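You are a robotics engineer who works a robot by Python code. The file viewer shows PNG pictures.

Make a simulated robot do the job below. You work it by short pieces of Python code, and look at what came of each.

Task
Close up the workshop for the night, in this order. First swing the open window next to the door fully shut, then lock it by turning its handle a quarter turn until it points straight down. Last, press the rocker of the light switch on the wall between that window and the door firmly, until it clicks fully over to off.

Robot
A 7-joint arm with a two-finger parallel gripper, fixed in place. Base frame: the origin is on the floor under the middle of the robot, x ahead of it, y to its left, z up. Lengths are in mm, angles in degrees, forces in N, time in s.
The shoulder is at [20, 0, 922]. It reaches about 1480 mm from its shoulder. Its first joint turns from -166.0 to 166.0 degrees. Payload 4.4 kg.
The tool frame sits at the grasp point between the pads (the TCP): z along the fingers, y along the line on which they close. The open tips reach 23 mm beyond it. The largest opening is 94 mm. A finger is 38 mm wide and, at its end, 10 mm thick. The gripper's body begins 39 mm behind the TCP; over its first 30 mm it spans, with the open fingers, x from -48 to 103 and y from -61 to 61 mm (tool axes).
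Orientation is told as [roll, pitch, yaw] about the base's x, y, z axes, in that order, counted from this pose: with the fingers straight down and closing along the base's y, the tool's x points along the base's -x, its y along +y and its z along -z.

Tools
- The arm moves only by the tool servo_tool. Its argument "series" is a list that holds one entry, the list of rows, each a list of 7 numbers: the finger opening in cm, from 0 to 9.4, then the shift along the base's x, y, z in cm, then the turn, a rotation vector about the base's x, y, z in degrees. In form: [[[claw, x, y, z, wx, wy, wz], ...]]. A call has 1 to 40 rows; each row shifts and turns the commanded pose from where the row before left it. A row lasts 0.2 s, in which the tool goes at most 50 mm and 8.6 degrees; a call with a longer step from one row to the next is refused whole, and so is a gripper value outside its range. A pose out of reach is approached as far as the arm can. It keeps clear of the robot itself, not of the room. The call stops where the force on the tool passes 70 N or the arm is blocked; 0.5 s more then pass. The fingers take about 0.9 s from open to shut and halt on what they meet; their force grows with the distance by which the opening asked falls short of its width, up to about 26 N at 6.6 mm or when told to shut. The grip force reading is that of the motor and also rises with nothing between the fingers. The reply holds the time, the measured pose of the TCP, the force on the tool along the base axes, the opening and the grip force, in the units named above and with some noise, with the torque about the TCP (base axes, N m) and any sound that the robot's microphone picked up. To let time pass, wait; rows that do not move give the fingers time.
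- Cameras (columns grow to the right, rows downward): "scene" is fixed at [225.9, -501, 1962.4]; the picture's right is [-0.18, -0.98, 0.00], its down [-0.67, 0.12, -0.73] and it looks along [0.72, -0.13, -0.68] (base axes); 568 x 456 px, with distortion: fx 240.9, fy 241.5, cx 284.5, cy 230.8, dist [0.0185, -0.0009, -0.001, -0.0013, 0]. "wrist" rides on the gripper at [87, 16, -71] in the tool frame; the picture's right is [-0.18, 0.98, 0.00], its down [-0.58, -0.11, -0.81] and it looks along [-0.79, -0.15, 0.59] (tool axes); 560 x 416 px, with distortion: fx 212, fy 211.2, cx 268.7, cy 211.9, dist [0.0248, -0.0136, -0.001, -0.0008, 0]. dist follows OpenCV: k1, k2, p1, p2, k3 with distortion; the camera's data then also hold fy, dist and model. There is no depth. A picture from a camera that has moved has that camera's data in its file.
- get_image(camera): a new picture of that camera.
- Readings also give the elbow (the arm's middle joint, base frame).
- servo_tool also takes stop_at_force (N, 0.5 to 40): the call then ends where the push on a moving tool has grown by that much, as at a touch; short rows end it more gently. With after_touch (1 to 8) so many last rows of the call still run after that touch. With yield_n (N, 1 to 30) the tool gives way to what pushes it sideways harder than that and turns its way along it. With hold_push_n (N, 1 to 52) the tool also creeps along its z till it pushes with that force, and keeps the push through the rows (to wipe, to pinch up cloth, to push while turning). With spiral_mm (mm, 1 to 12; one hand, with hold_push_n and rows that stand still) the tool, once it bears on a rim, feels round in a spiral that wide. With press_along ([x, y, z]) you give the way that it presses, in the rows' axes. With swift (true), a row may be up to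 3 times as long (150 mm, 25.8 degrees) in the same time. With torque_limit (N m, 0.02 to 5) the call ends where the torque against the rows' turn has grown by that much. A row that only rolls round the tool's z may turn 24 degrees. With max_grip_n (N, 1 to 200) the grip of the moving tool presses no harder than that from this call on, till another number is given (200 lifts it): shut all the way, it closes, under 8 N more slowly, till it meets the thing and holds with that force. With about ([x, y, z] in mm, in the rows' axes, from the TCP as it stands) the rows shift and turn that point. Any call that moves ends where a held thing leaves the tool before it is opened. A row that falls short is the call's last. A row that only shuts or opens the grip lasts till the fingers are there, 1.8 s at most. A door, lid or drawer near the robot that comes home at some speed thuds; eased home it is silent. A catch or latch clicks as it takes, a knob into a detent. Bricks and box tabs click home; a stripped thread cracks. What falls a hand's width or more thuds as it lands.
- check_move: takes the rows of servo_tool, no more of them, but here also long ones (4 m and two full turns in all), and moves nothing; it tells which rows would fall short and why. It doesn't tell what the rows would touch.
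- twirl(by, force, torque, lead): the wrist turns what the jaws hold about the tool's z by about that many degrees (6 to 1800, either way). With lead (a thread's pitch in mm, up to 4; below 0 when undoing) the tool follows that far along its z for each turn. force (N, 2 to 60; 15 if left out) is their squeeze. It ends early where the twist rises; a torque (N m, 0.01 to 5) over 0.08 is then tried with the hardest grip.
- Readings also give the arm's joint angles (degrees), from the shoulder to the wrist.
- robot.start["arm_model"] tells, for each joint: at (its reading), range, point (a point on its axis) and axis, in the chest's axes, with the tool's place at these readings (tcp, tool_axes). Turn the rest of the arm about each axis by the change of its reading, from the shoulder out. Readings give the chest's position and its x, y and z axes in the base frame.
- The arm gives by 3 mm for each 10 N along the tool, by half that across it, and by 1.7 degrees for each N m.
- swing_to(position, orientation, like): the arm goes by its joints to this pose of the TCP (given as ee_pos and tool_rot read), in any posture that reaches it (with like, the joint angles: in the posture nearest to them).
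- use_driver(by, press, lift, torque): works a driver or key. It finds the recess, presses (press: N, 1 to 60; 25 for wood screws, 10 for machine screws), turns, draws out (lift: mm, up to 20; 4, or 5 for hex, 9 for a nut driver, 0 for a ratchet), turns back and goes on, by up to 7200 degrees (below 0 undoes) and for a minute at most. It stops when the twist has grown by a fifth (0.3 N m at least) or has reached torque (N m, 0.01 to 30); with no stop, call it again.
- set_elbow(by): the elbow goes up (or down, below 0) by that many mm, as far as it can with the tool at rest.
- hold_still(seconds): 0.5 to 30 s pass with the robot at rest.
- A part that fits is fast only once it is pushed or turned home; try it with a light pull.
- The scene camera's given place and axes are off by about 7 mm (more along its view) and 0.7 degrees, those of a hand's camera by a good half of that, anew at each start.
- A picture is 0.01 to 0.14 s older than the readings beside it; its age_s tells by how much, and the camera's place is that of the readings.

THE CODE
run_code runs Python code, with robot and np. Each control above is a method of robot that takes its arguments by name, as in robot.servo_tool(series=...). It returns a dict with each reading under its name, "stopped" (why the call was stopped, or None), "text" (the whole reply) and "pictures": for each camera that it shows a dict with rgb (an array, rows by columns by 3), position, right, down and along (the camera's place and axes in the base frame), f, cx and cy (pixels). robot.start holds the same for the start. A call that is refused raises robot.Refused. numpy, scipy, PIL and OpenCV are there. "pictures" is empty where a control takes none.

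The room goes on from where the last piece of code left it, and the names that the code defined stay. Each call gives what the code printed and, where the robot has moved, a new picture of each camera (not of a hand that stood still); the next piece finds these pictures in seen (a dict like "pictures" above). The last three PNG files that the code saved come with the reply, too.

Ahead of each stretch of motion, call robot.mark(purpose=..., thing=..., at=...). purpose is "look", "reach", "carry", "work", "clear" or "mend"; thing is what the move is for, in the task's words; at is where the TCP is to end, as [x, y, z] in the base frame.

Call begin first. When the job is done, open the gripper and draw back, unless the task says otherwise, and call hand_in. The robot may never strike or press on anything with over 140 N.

Request:
begin()

```text
The code runs in /workdir/runs/start0.
t: 0.0
ee_pos: [383.0, -368.5, 1720.9]
tool_rot: [0.0, 0.0, -0.1]
wrist_force: [-0.2, -1.4, -0.2]
ft_torque: [0.01, -0.01, -0.01]
finger_gap: 94.1
grasp_force: 0.0
joint angles: [45.5, 0.1, -13.9, 79.9, 0.0, 113.9, -45.5]
elbow: [-1.5, 22.5, 1599.7]
chest position: [-0.5, -0.6, 922.0]
chest axes: [[1.0, 0.0, 0.0], [0.0, 1.0, 0.0], [0.0, 0.0, 1.0]]
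at 0 s; pictures: scene, wrist
```

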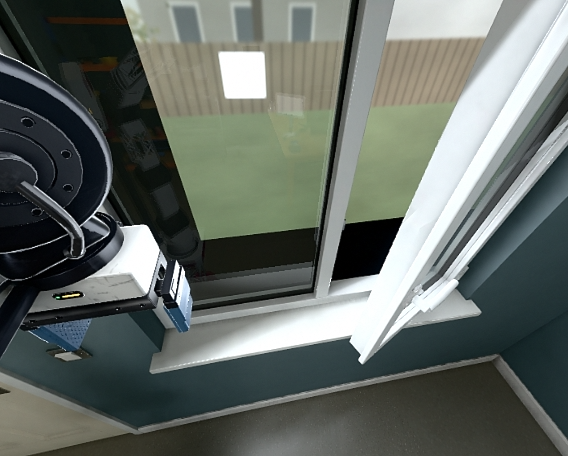

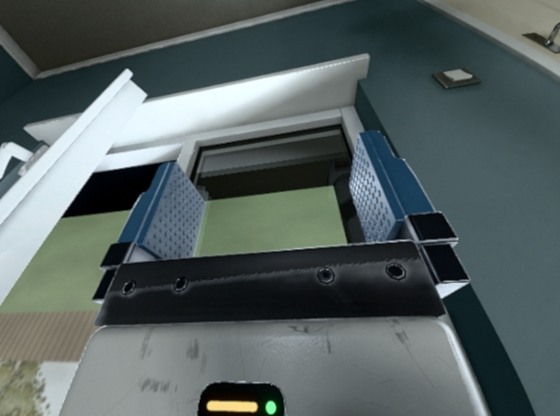

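```python
import cv2, json
from PIL import Image
s=robot.start
for k,v in s.items():
    if k!='pictures': print(k, v)
for c,p in s['pictures'].items():
    print(c,{k:v for k,v in p.items() if k!='rgb'})
    Image.fromarray(p['rgb']).resize((p['rgb'].shape[1]*3,p['rgb'].shape[0]*3),Image.LANCZOS).save(f'{c}0.png')
```

```text
stopped None
text t: 0.0
ee_pos: [383.0, -368.5, 1720.9]
tool_rot: [0.0, 0.0, -0.1]
wrist_force: [-0.2, -1.4, -0.2]
ft_torque: [0.01, -0.01, -0.01]
finger_gap: 94.1
grasp_force: 0.0
joint angles: [45.5, 0.1, -13.9, 79.9, 0.0, 113.9, -45.5]
elbow: [-1.5, 22.5, 1599.7]
chest position: [-0.5, -0.6, 922.0]
chest axes: [[1.0, 0.0, 0.0], [0.0, 1.0, 0.0], [0.0, 0.0, 1.0]]
t 0.0
ee_pos [383.0, -368.5, 1720.9]
tool_rot [0.0, 0.0, -0.1]
wrist_force [-0.2, -1.4, -0.2]
ft_torque [0.01, -0.01, -0.01]
finger_gap 94.1
grasp_force 0.0
joint angles [45.5, 0.1, -13.9, 79.9, 0.0, 113.9, -45.5]
elbow [-1.5, 22.5, 1599.7]
chest position [-0.5, -0.6, 922.0]
chest axes [[1.0, 0.0, 0.0], [0.0, 1.0, 0.0], [0.0, 0.0, 1.0]]
arm_model {'at': [45.45, 0.1, -13.92, 79.93, 0.0, 113.88, -45.45], 'range': [[-164.0, 164.0], [-84.0, 118.0], [-26.0, 95.0], [2.0, 147.0], [-164.0, 164.0], [-115.0, 115.0], [-172.0, 172.0]], 'point': [[20.0, 0.0, -221.9], [20.0, 0.0, 0.0], [20.4, -0.4, 338.0], [-2.9, 23.3, 677.9], [111.2, -92.7, 803.5], [383.4, -369.2, 975.4], [383.4, -369.2, 905.4]], 'axis': [[0.0, 0.0, -1.0], [0.7127, 0.7015, 0.0], [0.7127, 0.7015, 0.0], [0.7127, 0.7015, 0.0], [0.6414, -0.6516, 0.4051], [0.7127, 0.7015, -0.0001], [0.0001, -0.0002, -1.0]], 'slides': [False, False, False, False, False, False, False], 'tcp': [383.4, -369.2, 798.4], 'tool_axes': [[-1.0, 0.0, -0.0001], [0.0, 1.0, -0.0002], [0.0001, -0.0002, -1.0]]}
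scene {'position': array([ 225.9, -501. , 1962.4]), 'right': array([-0.1774, -0.9841,  0.    ]), 'down': array([-0.6712,  0.121 , -0.7313]), 'along': array([ 0.7197, -0.1297, -0.682 ]), 'f': 240.9, 'cx': 284.5, 'cy': 230.8, 'fy': 241.5, 'dist': array([ 0.0185, -0.0009, -0.001 , -0.0013,  0.    ]), 'model': 'radial', 'age_s': 0.135}
wrist {'position': array([ 296.3, -352. , 1792.7]), 'right': array([1.830e-01, 9.831e-01, 8.000e-04]), 'down': array([ 0.5807, -0.1087,  0.8068]), 'along': array([ 0.7933, -0.1472, -0.5908]), 'f': 212.0, 'cx': 268.7, 'cy': 211.9, 'fy': 211.2, 'dist': array([ 0.0248, -0.0136, -0.001 , -0.0008,  0.    ]), 'model': 'radial', 'age_s': 0.136}
at 0 s; pictures: scene0.png, wrist0.png
```

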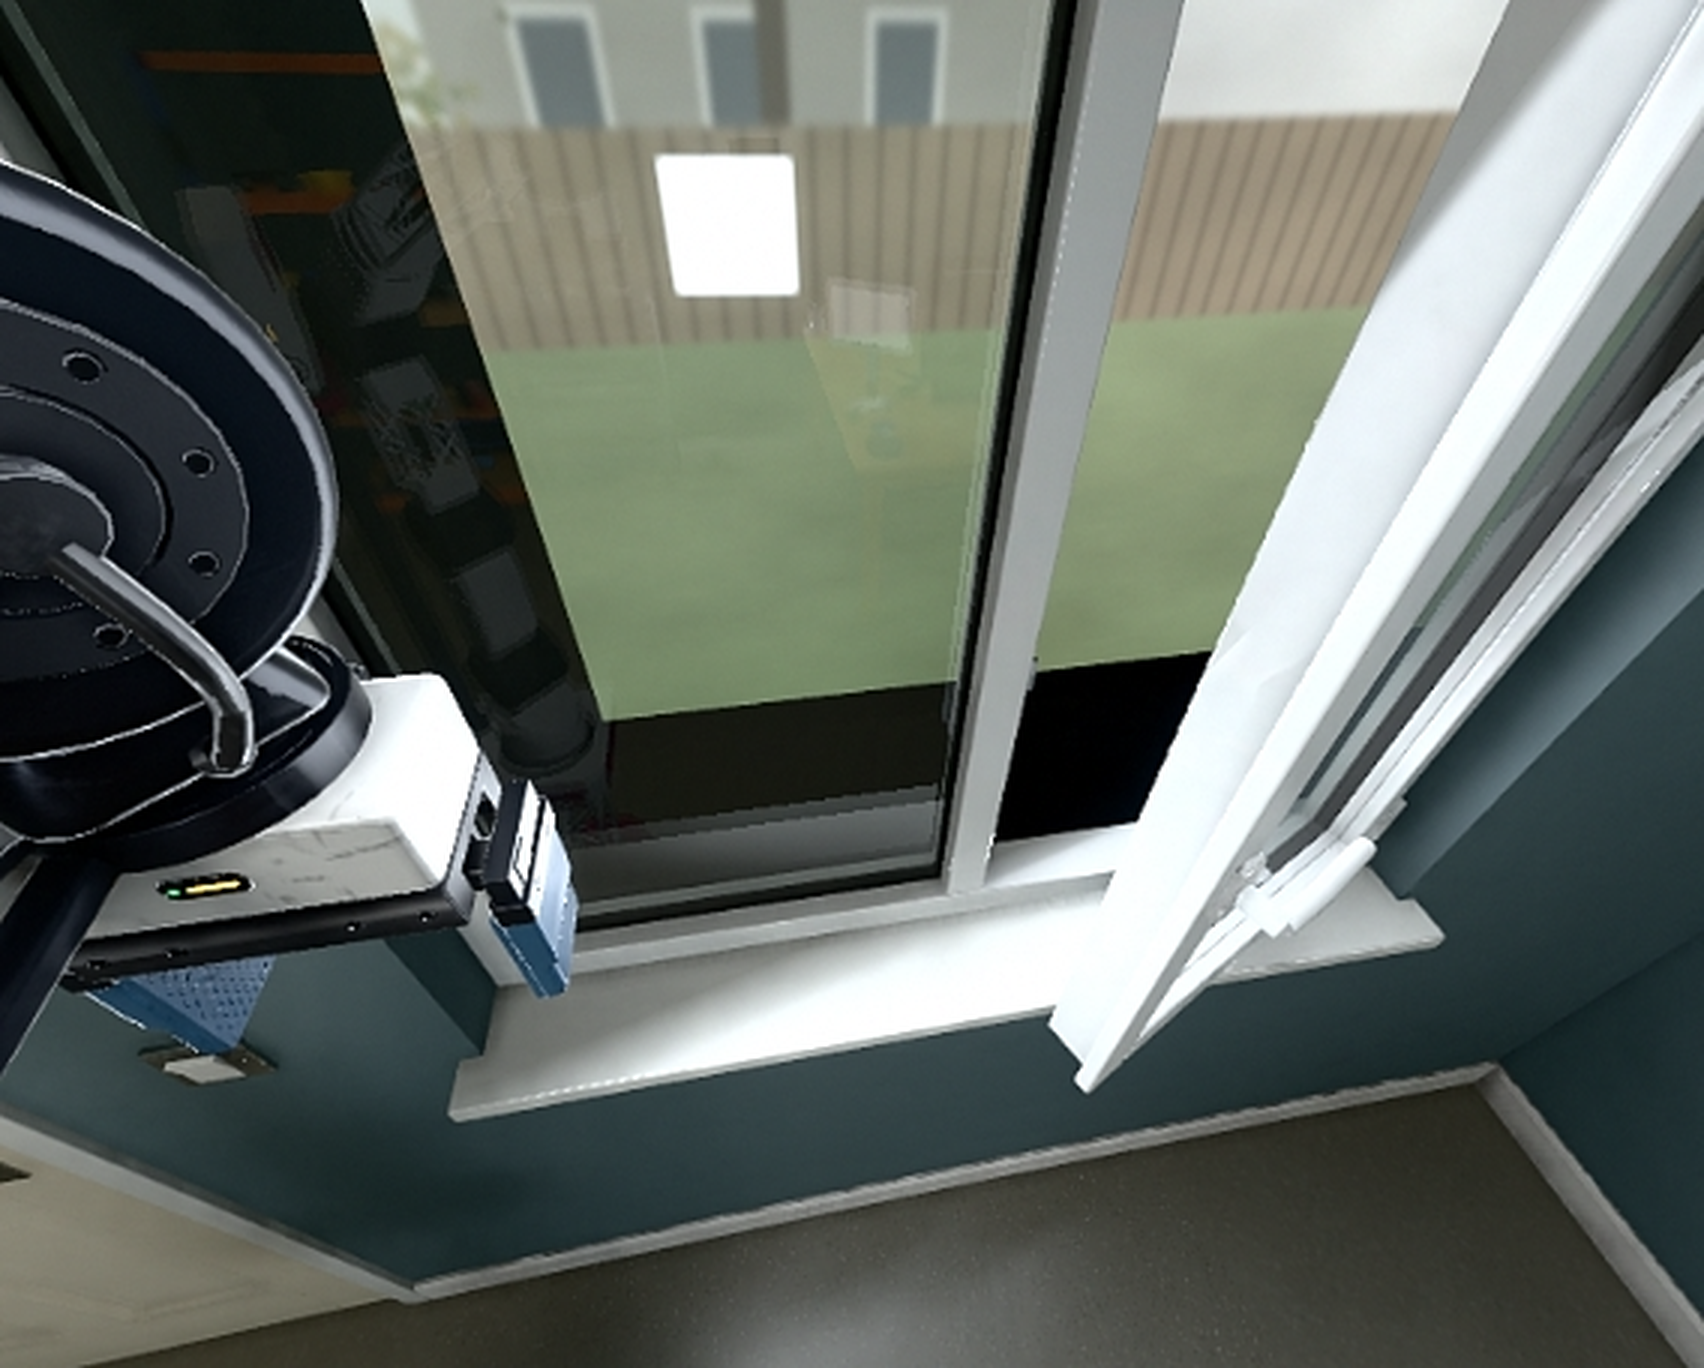

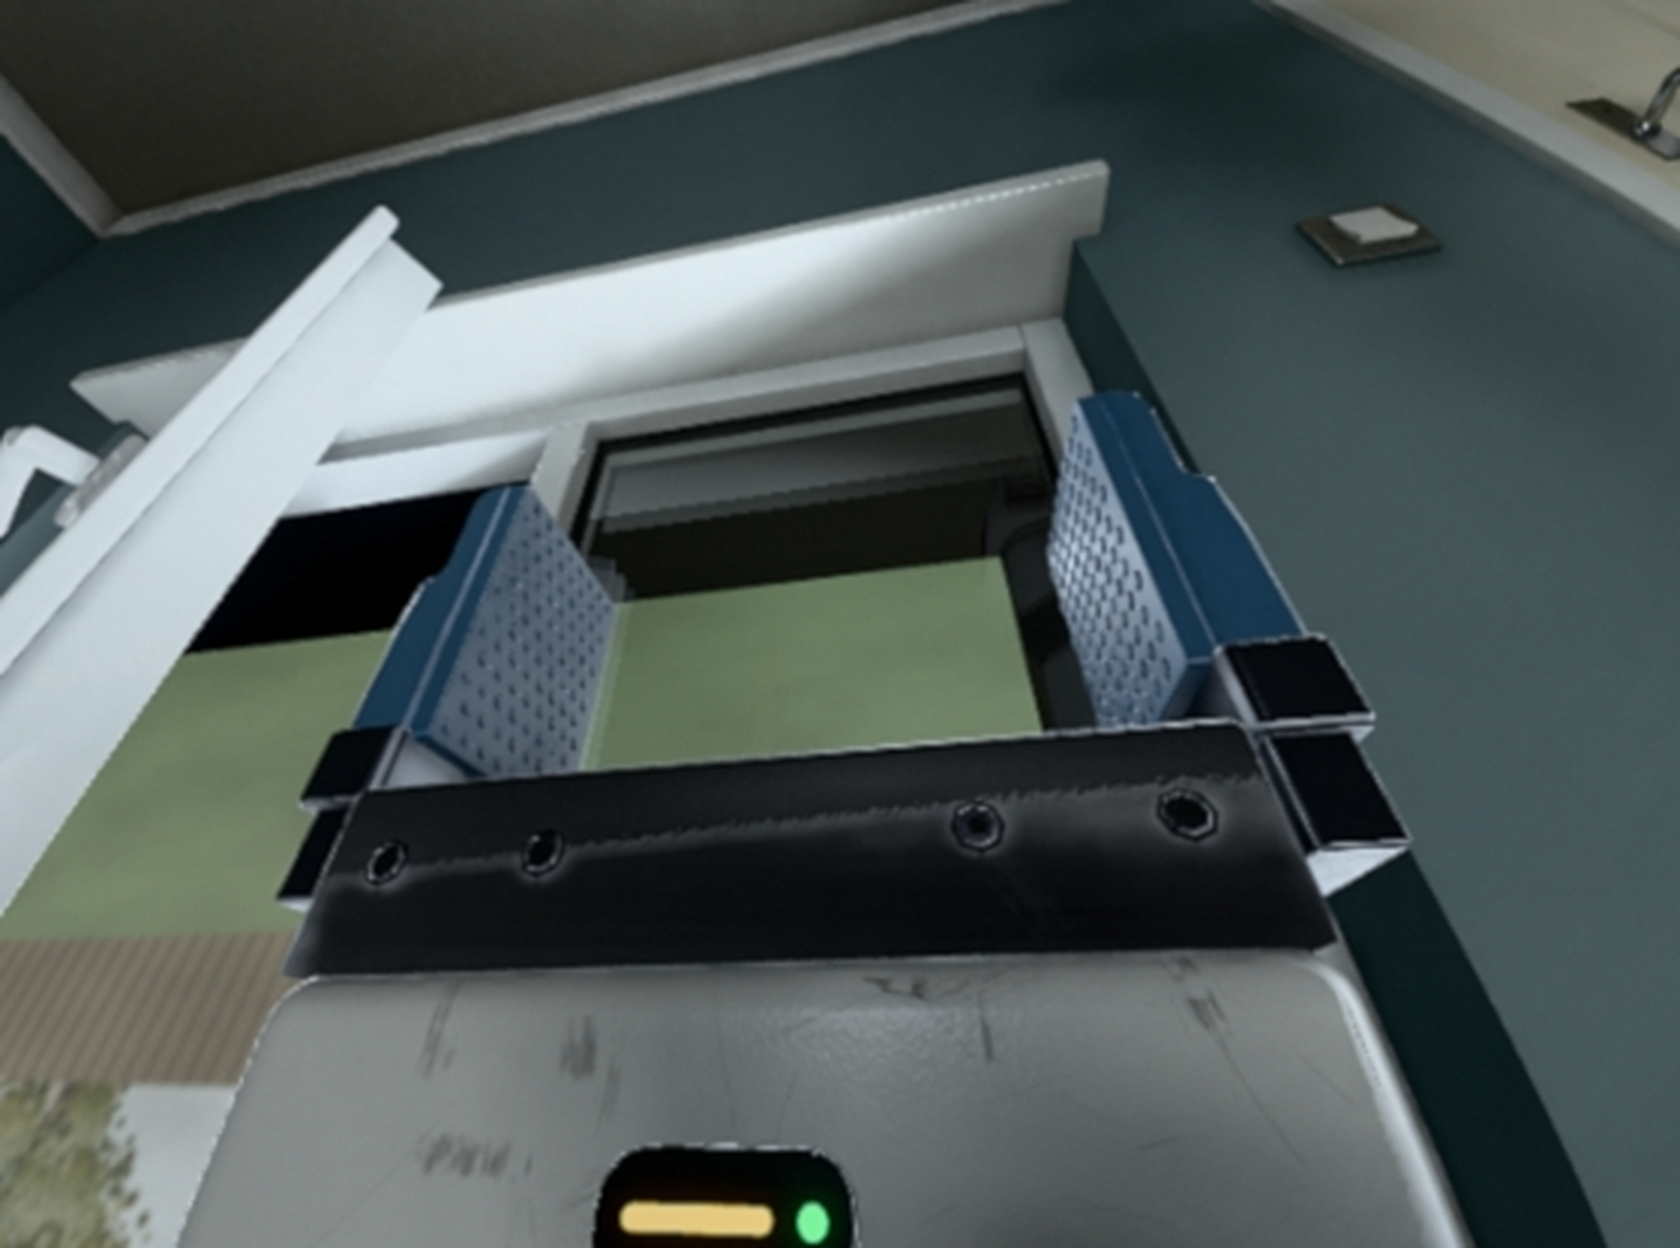

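```python
def K(p): return np.array([[p['f'],0,p['cx']],[0,p['fy'],p['cy']],[0,0,1]])
def ray(p,uv):
    n=cv2.undistortPoints(np.array([[uv]],float),K(p),np.array(p['dist'],float))[0,0]
    d=n[0]*np.array(p['right'])+n[1]*np.array(p['down'])+np.array(p['along'])
    return np.array(p['position'],float), d/np.linalg.norm(d)
def proj(p,X):
    X=np.atleast_2d(np.array(X,float))-p['position']
    R=np.array([p['right'],p['down'],p['along']])
    c=X@R.T
    return cv2.projectPoints(c,np.zeros(3),np.zeros(3),K(p),np.array(p['dist'],float))[0][:,0,:]
def tri(obs):
    A=np.zeros((3,3));b=np.zeros(3)
    for p,uv in obs:
        o,d=ray(p,uv);M=np.eye(3)-np.outer(d,d);A+=M;b+=M@o
    X=np.linalg.solve(A,b)
    return X.round(1),[ (proj(p,X)[0]-uv).round(1) for p,uv in obs]
def plane(p,uv,n,c):
    o,d=ray(p,uv);n=np.array(n,float);return o+d*(c-o@n)/(d@n)
def crop(p,box,name,z=8,gamma=1,pts=None,grid=10):
    from PIL import ImageDraw
    x0,y0,x1,y1=box
    a=p['rgb'][y0:y1,x0:x1].astype(float)/255
    a=(a**gamma*255).clip(0,255).astype(np.uint8)
    im=Image.fromarray(a).resize((a.shape[1]*z,a.shape[0]*z),Image.BICUBIC)
    d=ImageDraw.Draw(im)
    for x in range((x0+grid-1)//grid*grid,x1,grid):
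        X=(x-x0+.5)*z; d.line([(X,0),(X,8)],fill=(255,0,0)); d.text((X+2,8),str(x),fill=(255,60,0))
        for y in range((y0+grid-1)//grid*grid,y1,grid):
            Y=(y-y0+.5)*z; d.ellipse([X-1,Y-1,X+1,Y+1],fill=(255,0,0))
    for y in range((y0+grid-1)//grid*grid,y1,grid):
        Y=(y-y0+.5)*z; d.line([(0,Y),(8,Y)],fill=(255,0,0)); d.text((10,Y-4),str(y),fill=(255,60,0))
    if pts is not None:
        for u,v in pts:
            X=(u-x0+.5)*z;Y=(v-y0+.5)*z; d.ellipse([X-3,Y-3,X+3,Y+3],outline=(0,255,0))
    im.save(name)
S0=s['pictures']['scene'];W0=s['pictures']['wrist']
crop(S0,(340,240,500,380),'a.png',8,2.5)
crop(W0,(0,50,160,230),'b.png',7,1.3)
f=lambda a:(np.array(a)+.5)/3-.5
for n,a,b in [('sillL',(449,1112),(1106,168)),('sillR',(1445,936),(72,385)),('sashlip',(1088,1092),(383,206)),('sashb',(1050,1022),(442,287)),('floorcorner',(1480,1085),(125,215)),('mullion',(948,893),(587,425)),('reveal',(483,1053),(1075,240)),('reveal in',(497,987),(1062,318)),('sw',(276,1068),(1340,265))]:
    print(n,tri([(S0,f(a)),(W0,f(b))]))
```

```text
sillL (array([ 557.6, -129.2, 1117.9]), [array([-0.1,  0.5]), array([-0.1,  0.7])])
sillR (array([  603.4, -1432.1,   992.5]), [array([-0.9, -1.6]), array([-1.2, -1.6])])
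sashlip (array([ 477.2, -820.2, 1055.7]), [array([-0.3, -1.3]), array([-0.7, -1.6])])
sashb (array([ 551.8, -799.3, 1076.7]), [array([-0.3, -1.1]), array([-0.5, -1.2])])
floorcorner (array([  658.5, -2302.6,  -166.7]), [array([-1.3, -2.1]), array([-1.5, -2.2])])
mullion (array([ 739.7, -724.3, 1080.3]), [array([-0.2, -0.5]), array([-0.3, -0.6])])
reveal (array([ 635.2, -132.9, 1070.8]), [array([0. , 0.3]), array([-0. ,  0.4])])
reveal in (array([ 712. , -137.1, 1077.4]), [array([0., 0.]), array([0. , 0.1])])
sw (array([ 387.2, -261.6, 1633.6]), [array([-17.2,   3.1]), array([-29.9,   4.4])])
at 0 s; pictures: a.png, b.png
```

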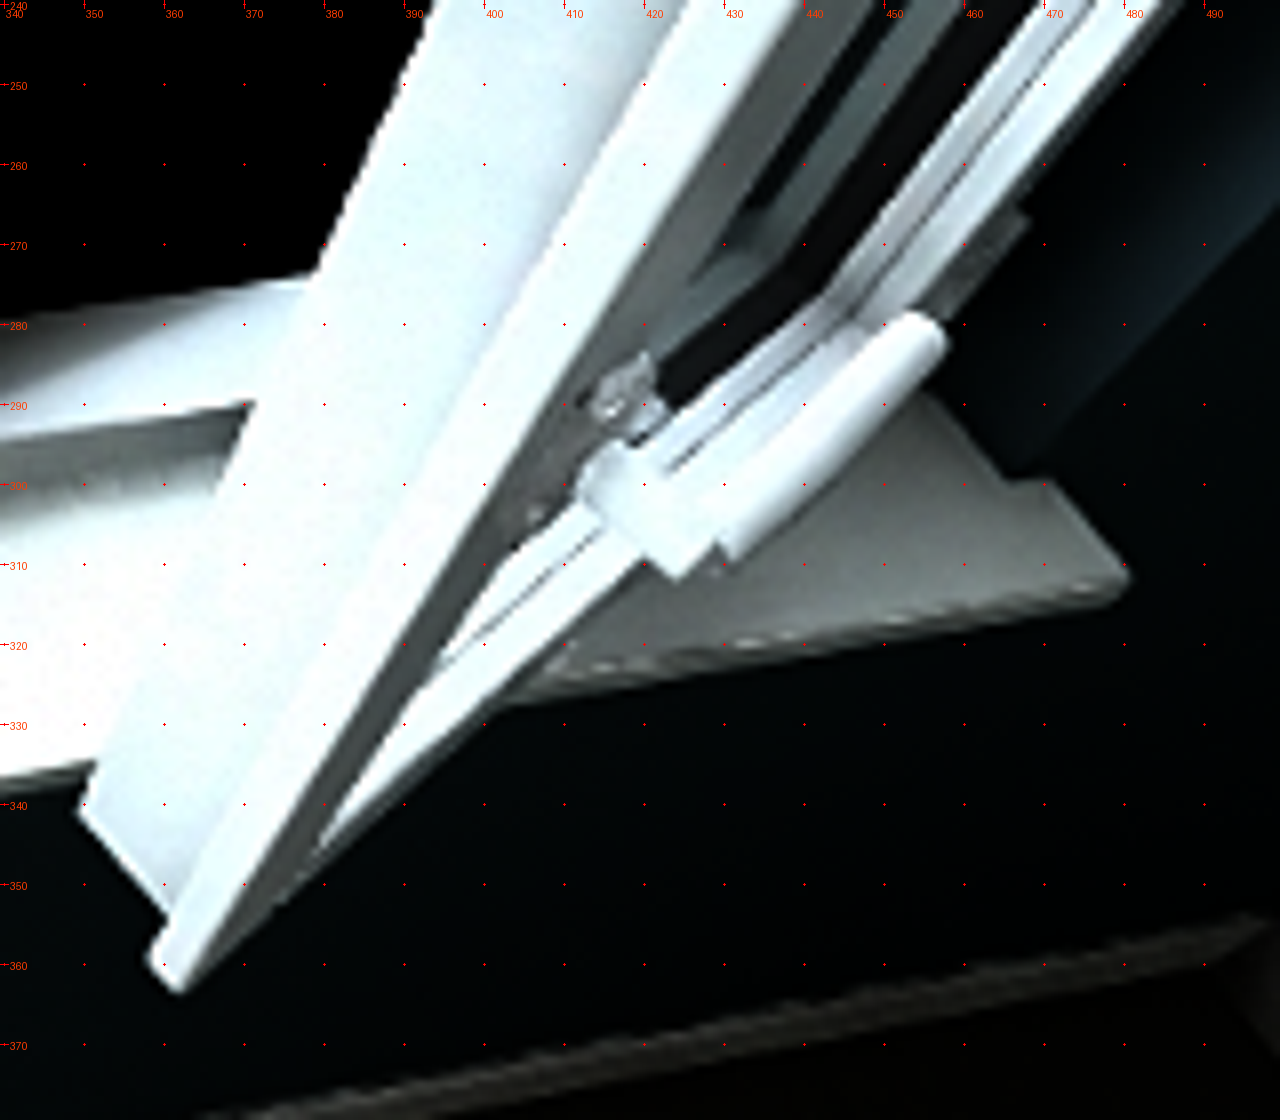

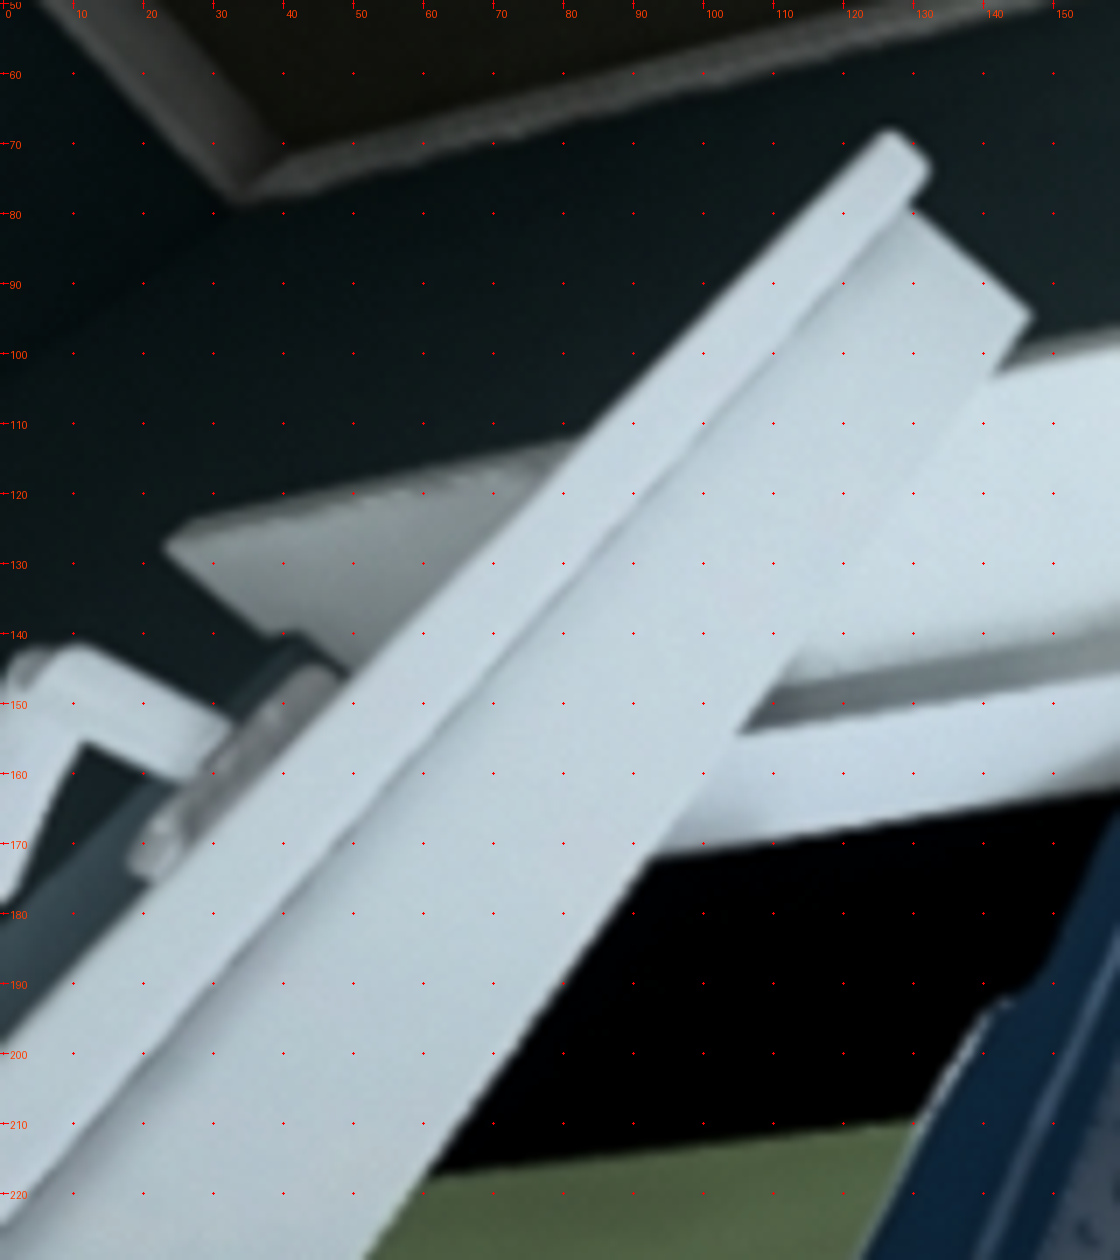

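```python
def avg(cam,n=6):
    ps=[robot.get_image(camera=cam) for _ in range(n)]
    ps=[p['pictures'][cam] if 'pictures' in p else p for p in ps]
    q=dict(ps[-1]); q['rgb']=np.mean([p['rgb'] for p in ps],0).round().astype(np.uint8)
    for k in ['position','right','down','along']: q[k]=np.mean([p[k] for p in ps],0)
    return q
S0=avg('scene');W0=avg('wrist')
print({k:v for k,v in W0.items() if k!='rgb'})
crop(S0,(30,290,210,400),'a.png',8,0.7)
crop(W0,(330,35,500,135),'b.png',8,0.7)
crop(S0,(290,200,420,320),'c.png',8,1.0)
```

```text
{'position': array([ 296.3, -352. , 1792.7]), 'right': array([1.830e-01, 9.831e-01, 8.000e-04]), 'down': array([ 0.5807, -0.1087,  0.8068]), 'along': array([ 0.7933, -0.1472, -0.5908]), 'f': 212.0, 'cx': 268.7, 'cy': 211.9, 'fy': 211.2, 'dist': array([ 0.0248, -0.0136, -0.001 , -0.0008,  0.    ]), 'model': 'radial', 'age_s': 0.136}
at 0 s; pictures: a.png, b.png, c.png
```

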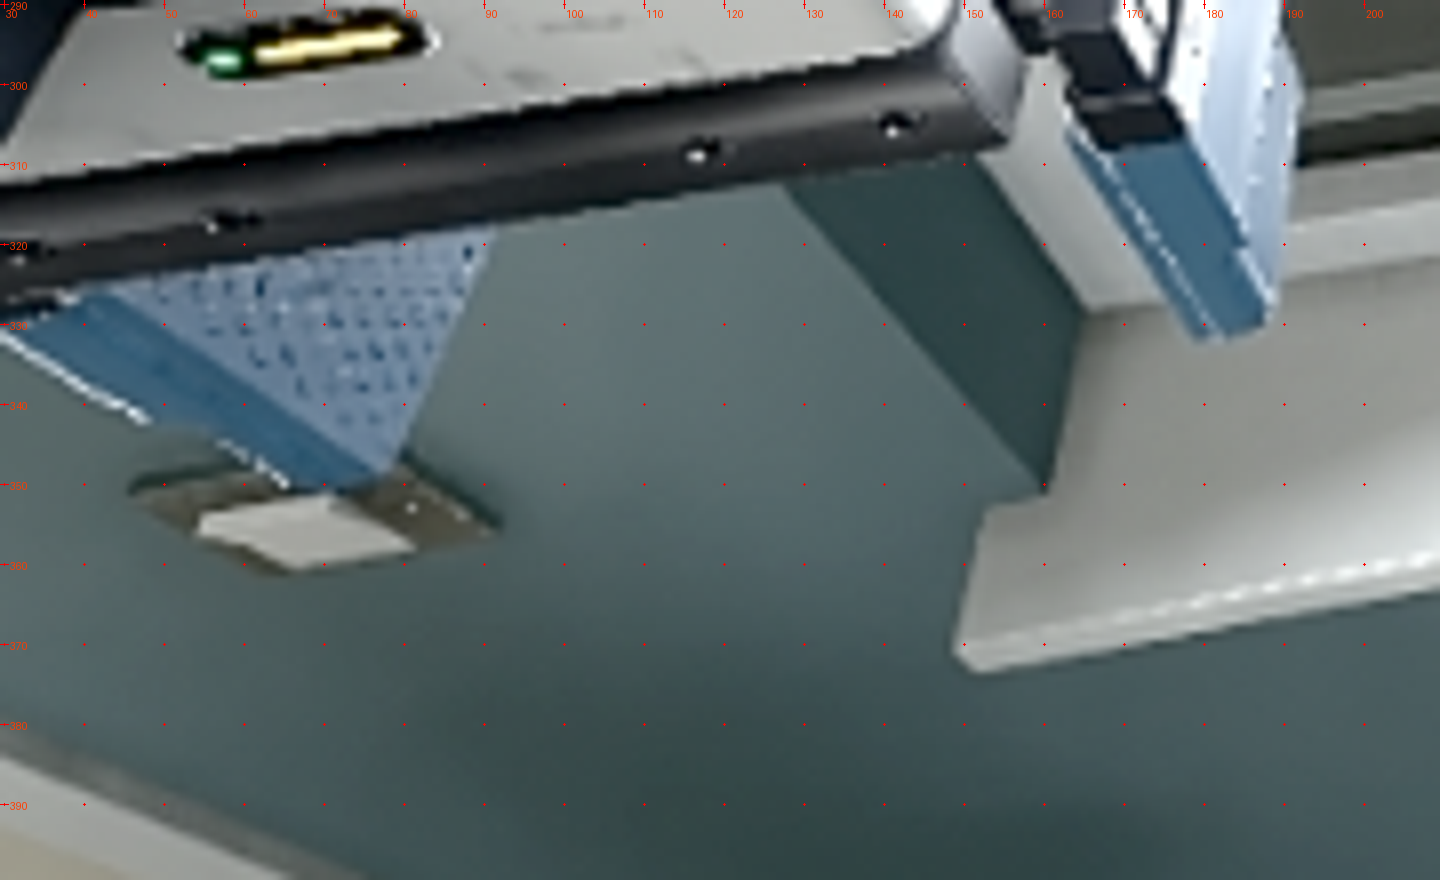

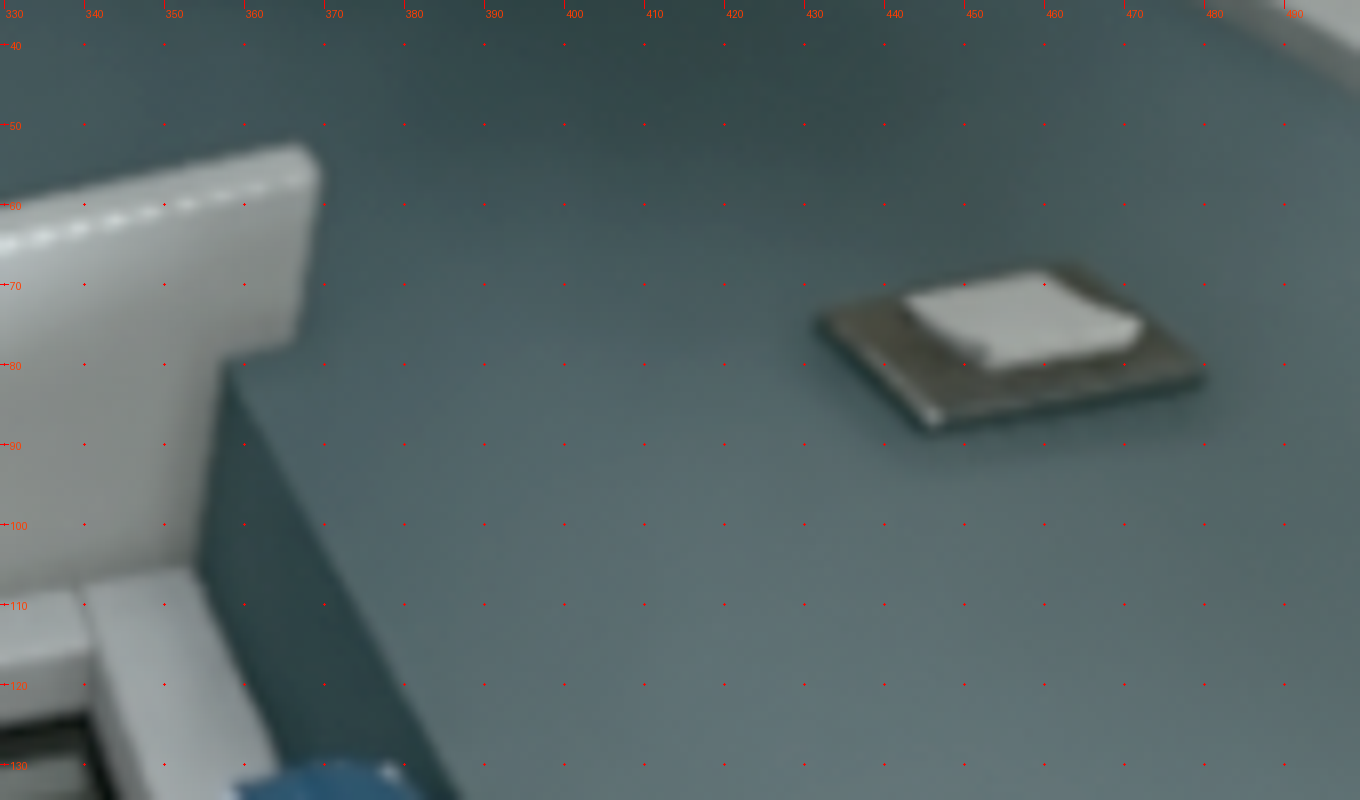

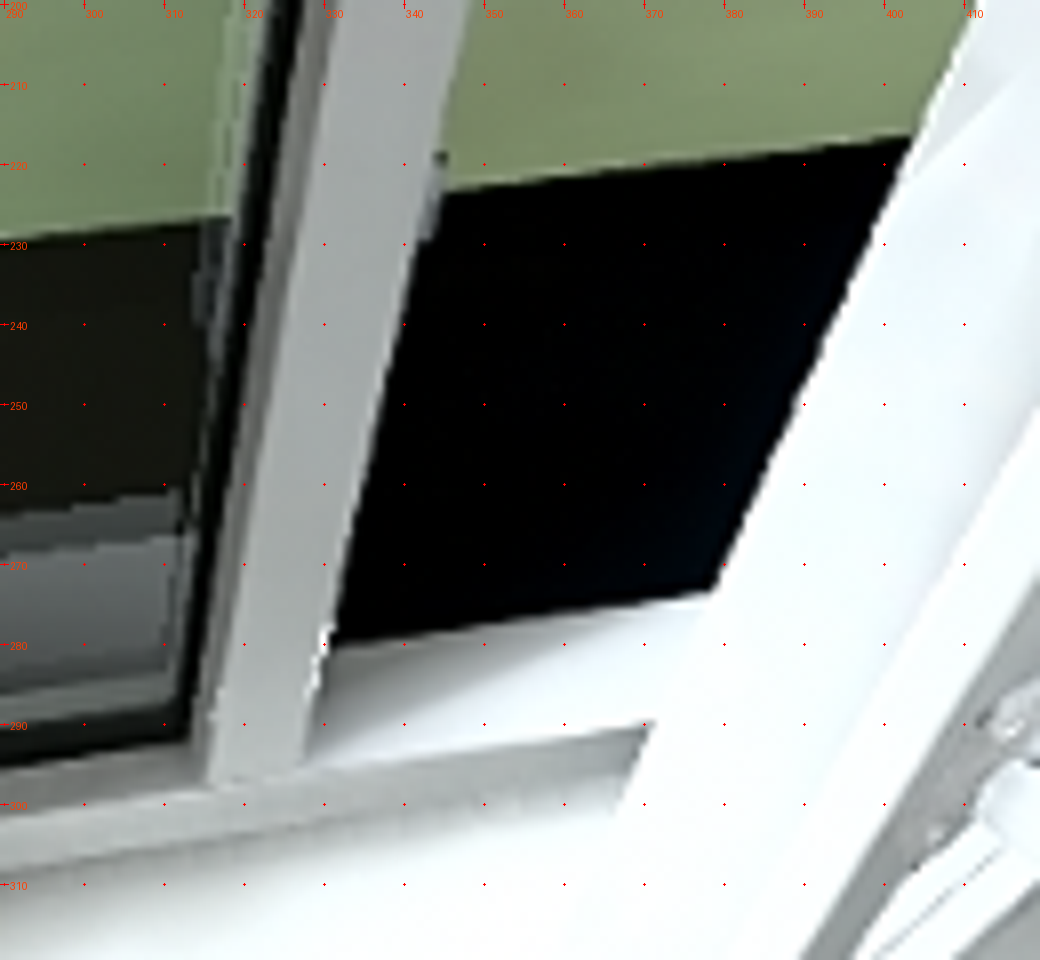

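```python
crop(S0,(440,320,568,420),'a.png',9,0.6)
crop(S0,(90,390,250,456),'b.png',9,0.6)
crop(W0,(150,110,230,190),'c.png',10,1.0)
```

```text
at 0 s; pictures: a.png, b.png, c.png
```

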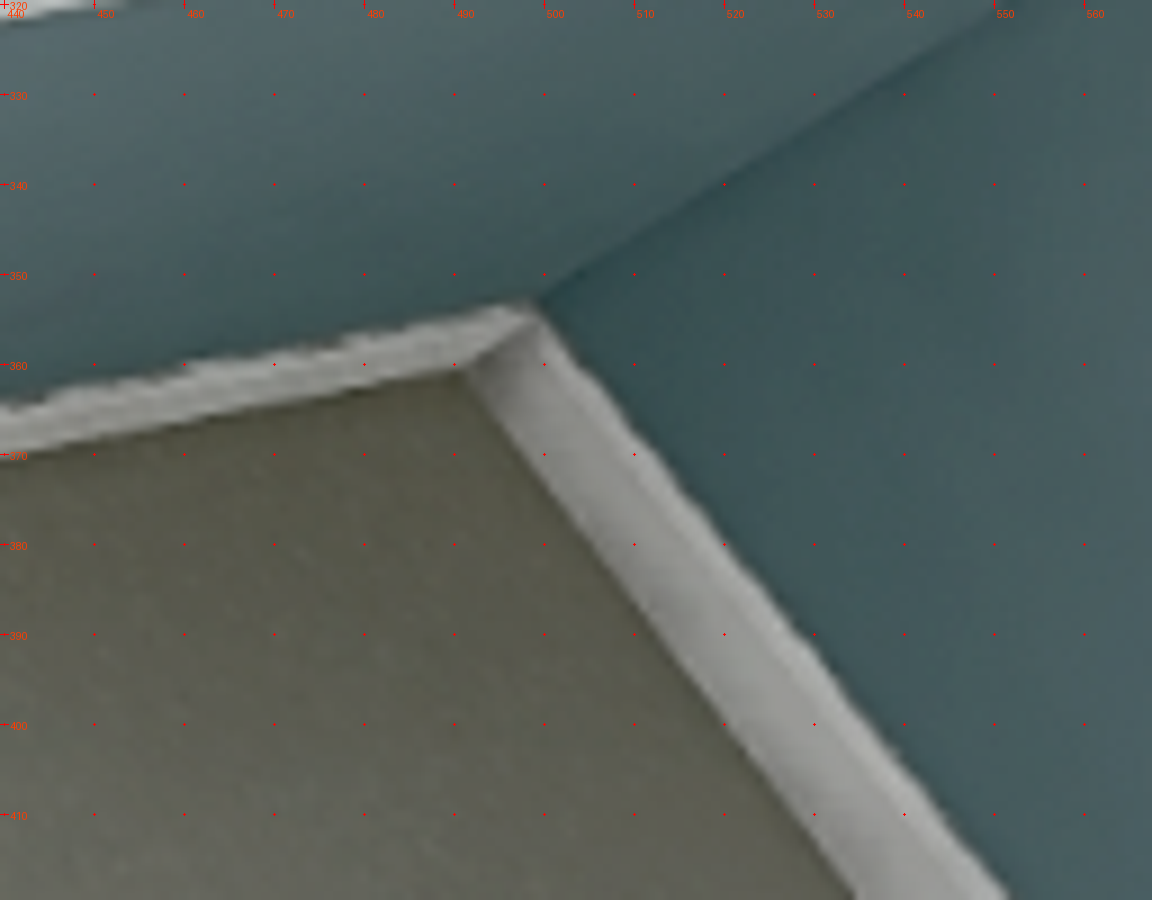

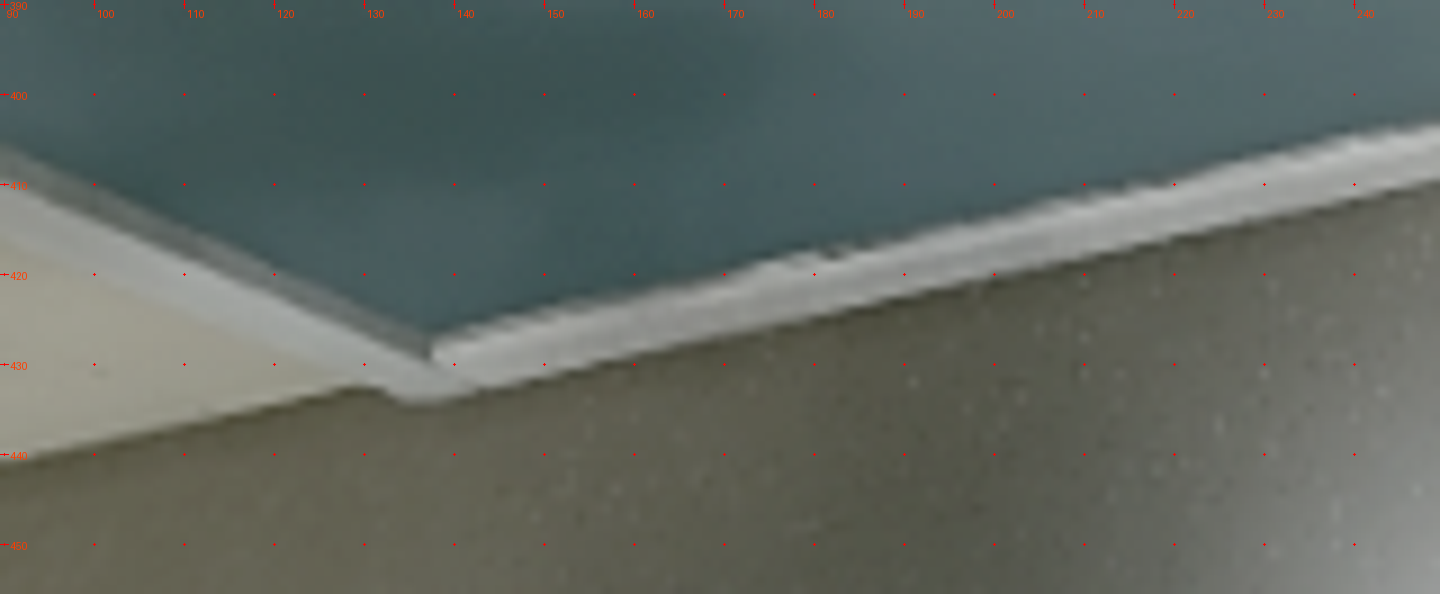

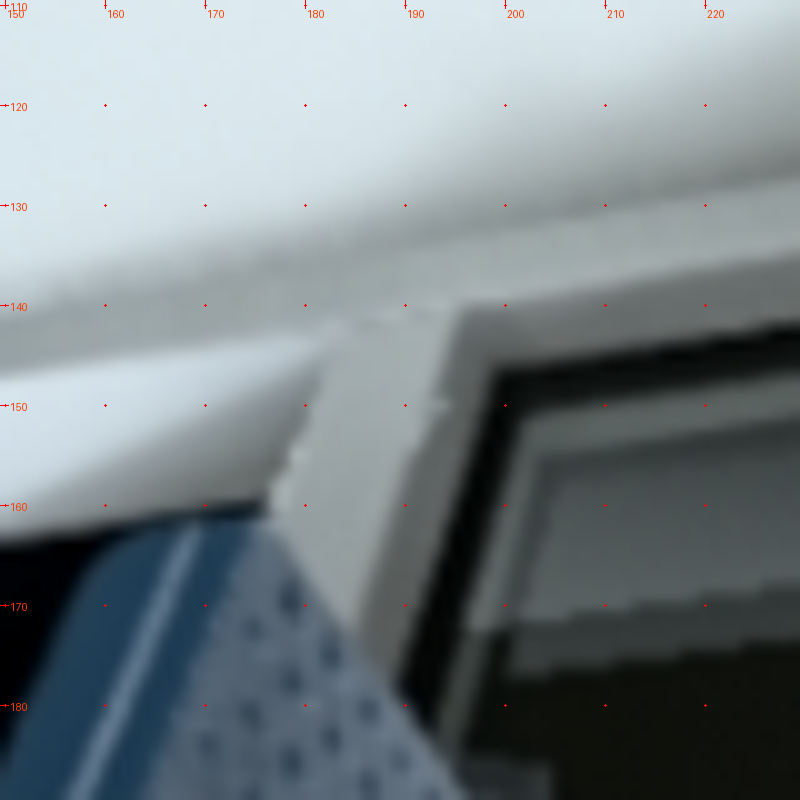

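```python
from scipy.optimize import least_squares
from scipy.spatial.transform import Rotation as Ro
R0=np.diag([-1.,1,-1])
def toolR(rpy): return Ro.from_euler('xyz',rpy,degrees=True).as_matrix()@R0
def rpy_of(R): return Ro.from_matrix(R@R0.T).as_euler('xyz',degrees=True)
S0['cam']='s';W0['cam']='w'
def corr(p,v):
    c=p['cam'];A=np.array([p['right'],p['down'],p['along']]).T
    u,_,vt=np.linalg.svd(A);A=u@vt
    dr=np.array([v[c+'r'+k] for k in 'xyz']);dt=np.array([v[c+'t'+k] for k in 'xyz'])
    B=A@Ro.from_rotvec(np.radians(dr)).as_matrix()
    q=dict(p);q['position']=np.array(p['position'])+A@dt;q['right'],q['down'],q['along']=B.T
    return q
def Rz(a): a=np.radians(a);return np.array([[np.cos(a),-np.sin(a),0],[np.sin(a),np.cos(a),0],[0,0,1]])
V={};PR={};OBS=[]
for c,sr,st in [('s',.5,5),('w',.3,3)]:
    for k in 'xyz':
        V[c+'r'+k]=0;PR[c+'r'+k]=(0,sr);V[c+'t'+k]=0;PR[c+'t'+k]=(0,st*(1.5 if k=='z' else 1))
V.update(psi=0,xs=580,xw=635,xf=720,xg=745,ysl=-110,yl=-135,zs=1070,ym1=-720,ym2=-770,zb=1100,ysr=-1380,yr=-1350,xk=620,yk=-2100,yk2=-2120,zk=80,
  hx=700,hy=-1300,th=27,sw=550,lip=18,zsb=1085,sw2=535,thk=75,zsb2=1100,face=0)
PR['face']=(0,0.1)
def room(v,x,y,z): return Rz(v['psi'])@np.array([x,y,z])
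def sash(v,d,w,z,th=None):
    # d: depth behind the room-side face, w: from hinge toward free edge
    th=v['th'] if th is None else th
    return Rz(v['psi'])@(np.array([v['hx'],v['hy'],0])+Rz(th)@np.array([d+v['face'],w,z]))
cnt=[0]
def ob(expr,*pu,sig=.6,t0=None):
    for p,uv in pu:
        e=expr
        if 'T' in expr:
            cnt[0]+=1;n='t%d'%cnt[0];V[n]=t0;e=expr.replace('T',n)
        OBS.append((e,compile(e,'','eval'),p,np.array(uv,float),sig))
def ev(code,v): return eval(code,{'np':np,'room':lambda *a:room(v,*a),'sash':lambda *a:sash(v,*a)},v)
def fit(show=True):
    names=list(V)
    def res(x):
        v=dict(zip(names,x));r=[];cs={}
        for e,c,p,uv,sg in OBS:
            if id(p) not in cs: cs[id(p)]=corr(p,v)
            r+=list((proj(cs[id(p)],ev(c,v))[0]-uv)/sg)
        r+=[(v[k]-m)/s_ for k,(m,s_) in PR.items()]
        return np.array(r)
    o=least_squares(res,np.array([V[n] for n in names],float),loss='soft_l1',f_scale=2,x_scale='jac',max_nfev=60)
    V.update(zip(names,o.x));sd=np.sqrt(np.diag(np.linalg.pinv(o.jac.T@o.jac)))
    if show:
        print(', '.join(f'{n}={x:.1f}±{s_:.1f}' for n,x,s_ in zip(names,o.x,sd) if not (n[0]=='t' and n[1:].isdigit())))
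        r=res(o.x)
        for i,O in enumerate(OBS):
            if np.hypot(*r[2*i:2*i+2])>1.8: print('  resid',O[0],O[2]['cam'],O[3],(r[2*i:2*i+2]*O[4]).round(1))
        print('rms',np.sqrt(np.mean(r**2)))
S,W=S0,W0
ob('room(xs,ysl,zs)',(S,(148.5,370.8)),(W,(369.7,56)))
ob('room(xw,ysl,zs)',(S,(152.6,353.2)),(W,(366.3,77.3)))
ob('room(xw,yl,zs)',(S,(160.5,351)),(W,(357.3,79.3)))
ob('room(xf,yl,zs)',(S,(164.8,328.7)),(W,(353.7,105.4)))
ob('room(xf,ym1,zb)',(S,(315.3,297.8)),(W,(195.5,140)))
ob('room(xf,ym2,zb)',(S,(327.5,295.8)),(W,(183,142.3)))
ob('room(xg,ym1,zb)',(S,(312.8,292)),(W,(199,146.3)))
ob('room(xs,ysr,zs)',(S,(480.8,311.5)),(W,(22.8,127.6)))
ob('room(xw,ysr,zs)',(S,(470.8,299.3)),(W,(38,140.5)))
ob('room(xw,yr,zs)',(S,(465.3,300)),(W,(42,139.7)))
ob('room(xk,yk,0)',(S,(491,360.7)),(W,(41,71.5)))
ob('room(xw,yk2,zk)',(S,(499,352.7)),(W,(33.5,79)))
ob('room(xk,T,0)',(S,(145,432.7)),(S,(200,420.5)),(S,(249,409.7)),(S,(440,370.7)),t0=-500)
ob('room(T,yk,0)',(S,(534.5,419)),t0=200)
ob('room(xw,yk2,T)',(S,(550,322)),t0=500)
ob('room(xw,yl,T)',(S,(127,312.5)),(W,(387,134)),t0=1300)
ob('room(xf,ym1,T)',(S,(331.3,200)),t0=1400)
ob('room(xf,ym2,T)',(S,(348,200)),(S,(395,0)),t0=1500)
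ob('sash(0,sw,zsb)',(S,(362,363.7)),(W,(126.5,67.6)))
ob('sash(lip,sw,zsb)',(S,(357.6,359.3)),(W,(132.8,73.6)))
ob('sash(thk,sw2,zsb2)',(S,(349,341)),(W,(147.2,94.7)))
ob('sash(thk,sw2,T)',(S,(393.5,240)),(S,(502,0)),(W,(51,229)),(W,(0,305)),t0=1500)
ob('sash(0,sw,T)',(S,(438,240)),(S,(400,301.5)),(W,(0,198)),(W,(50,146)),t0=1400)
ob('sash(0,T,zsb)',(S,(402,328)),(S,(380,348)),(S,(420,311)),t0=300,sig=1)
V['hy']=-1300;PR['hy']=(-1310,40)
fit()
```

```text
srx=0.0±0.2, stx=4.7±4.2, sry=-0.1±0.2, sty=2.2±3.4, srz=-0.4±0.2, stz=7.3±5.0, wrx=0.1±0.1, wtx=1.6±2.9, wry=-0.3±0.2, wty=0.9±2.7, wrz=-0.1±0.2, wtz=-2.2±4.2, psi=0.0±0.3, xs=588.6±7.3, xw=647.8±8.1, xf=733.3±9.6, xg=761.8±10.3, ysl=-98.5±6.6, yl=-126.3±6.1, zs=1031.7±15.1, ym1=-723.6±7.8, ym2=-774.9±8.7, zb=1083.2±14.4, ysr=-1393.7±20.2, yr=-1371.0±19.8, xk=630.1±5.5, yk=-2156.2±10.2, yk2=-2191.0±35.8, zk=75.0±34.0, hx=701.1±19.9, hy=-1310.0±40.0, th=25.0±0.5, sw=545.0±45.5, lip=18.7±1.3, zsb=1072.2±15.7, sw2=524.9±45.7, thk=77.2±1.9, zsb2=1076.1±16.5, face=0.0±0.1
rms 0.4101792144141884
at 0 s; pictures: none, as the robot has not moved
```

```python
Sc,Wc=corr(S0,V),corr(W0,V)
def tosash(X,th=None):
    th=V['th'] if th is None else th
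    return (Rz(-th)@(Rz(-V['psi'])@np.array(X)-np.array([V['hx'],V['hy'],0]))).round(1)
for n,a,b in [('neckbase',(414,298.5),(29,157)),('neckend',(427,308),(6,146)),('rose top',(418,286),(19,174)),('rosebot',(405,306),(46,146))]:
    X,r=tri([(Sc,a),(Wc,b)]);print(n,X,r,tosash(X))
X,_=tri([(Sc,(427,308)),(Wc,(6,146))])
T=plane(Sc,(456,280.5),(0,0,1),X[2]);print('tip',T,tosash(T))
print('free corner',sash(V,0,V['sw'],V['zsb']))
for uv in [(467,266.5),(457,278)]:
    print('hinge',plane(Sc,uv,(1,0,0),V['xf']-18),plane(Sc,uv,(1,0,0),V['xf']-10))
for n,a,b in [('pl br',(92,355.5),(431,75)),('pl bl',(62,361.5),(464,67)),('pl tl',(45,351),(480.5,81)),('rk br',(81.5,358),(442.5,71.5)),('rk bl',(66,360.7),(460,68.3)),('rk tl',(53.7,356),(472.5,74.5))]:
    print(n,tri([(Sc,a),(Wc,b)]),plane(Wc,b,(1,0,0),V['xw']-9).round(1),plane(Sc,a,(1,0,0),V['xw']-9).round(1))
crop(S0,(395,265,475,325),'a.png',14,4)
crop(W0,(0,130,60,200),'b.png',14,1.3)
```

```text
neckbase [ 471.7 -848.5 1470.4] [array([-0.1, -0.3]), array([-0.3, -0.3])] [ -13.3  515.2 1470.4]
neckend [ 443.4 -861.7 1472.3] [array([0.1, 0.2]), array([0.2, 0.3])] [ -44.5  515.2 1472.3]
rose top [ 477.6 -845.1 1511.5] [array([-0.1, -0.2]), array([-0.2, -0.3])] [  -6.5  515.8 1511.5]
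rosebot [ 476.2 -843.3 1431.8] [array([-0.1, -0.4]), array([-0.3, -0.4])] [  -7.   518.  1431.8]
tip [ 498.22905609 -973.27757646 1472.3       ] [ -41.9  390.9 1472.3]
free corner [ 471.15481839 -815.93437327 1072.23900461]
hinge [  715.27914101 -1346.36132354  1179.56733375] [  723.27914101 -1360.1777712   1166.80190243]
hinge [  715.27914101 -1343.77339286  1102.18120733] [  723.27914101 -1357.54727903  1088.14307213]
pl br (array([ 637.1,   54.7, 1114. ]), [array([-0. , -0.2]), array([-0. , -0.2])]) [ 638.8   56.4 1111.6] [ 638.8   57.6 1109.2]
pl bl (array([ 629. ,  132.3, 1122.2]), [array([0.1, 0.3]), array([0. , 0.4])]) [ 638.8  147.4 1100.3] [ 638.8  146.9 1104. ]
pl tl (array([ 632.3,  134.4, 1200.5]), [array([0.1, 0.1]), array([0.1, 0.1])]) [ 638.8  143.9 1188.4] [ 638.8  144.6 1189.1]
rk br (array([ 631.6,   80.4, 1118.8]), [array([0. , 0.1]), array([0. , 0.1])]) [ 638.8   89.8 1103.8] [ 638.8   90.6 1104.6]
rk bl (array([ 637.8,  133.7, 1106.3]), [array([0. , 0.1]), array([0. , 0.1])]) [ 638.8  135.4 1103.7] [ 638.8  135.1 1104.7]
rk tl (array([ 640.5,  147.1, 1146.2]), [array([0., 0.]), array([0., 0.])]) [ 638.8  144.7 1149.1] [ 638.8  144.4 1149.6]
at 0 s; pictures: a.png, b.png
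```

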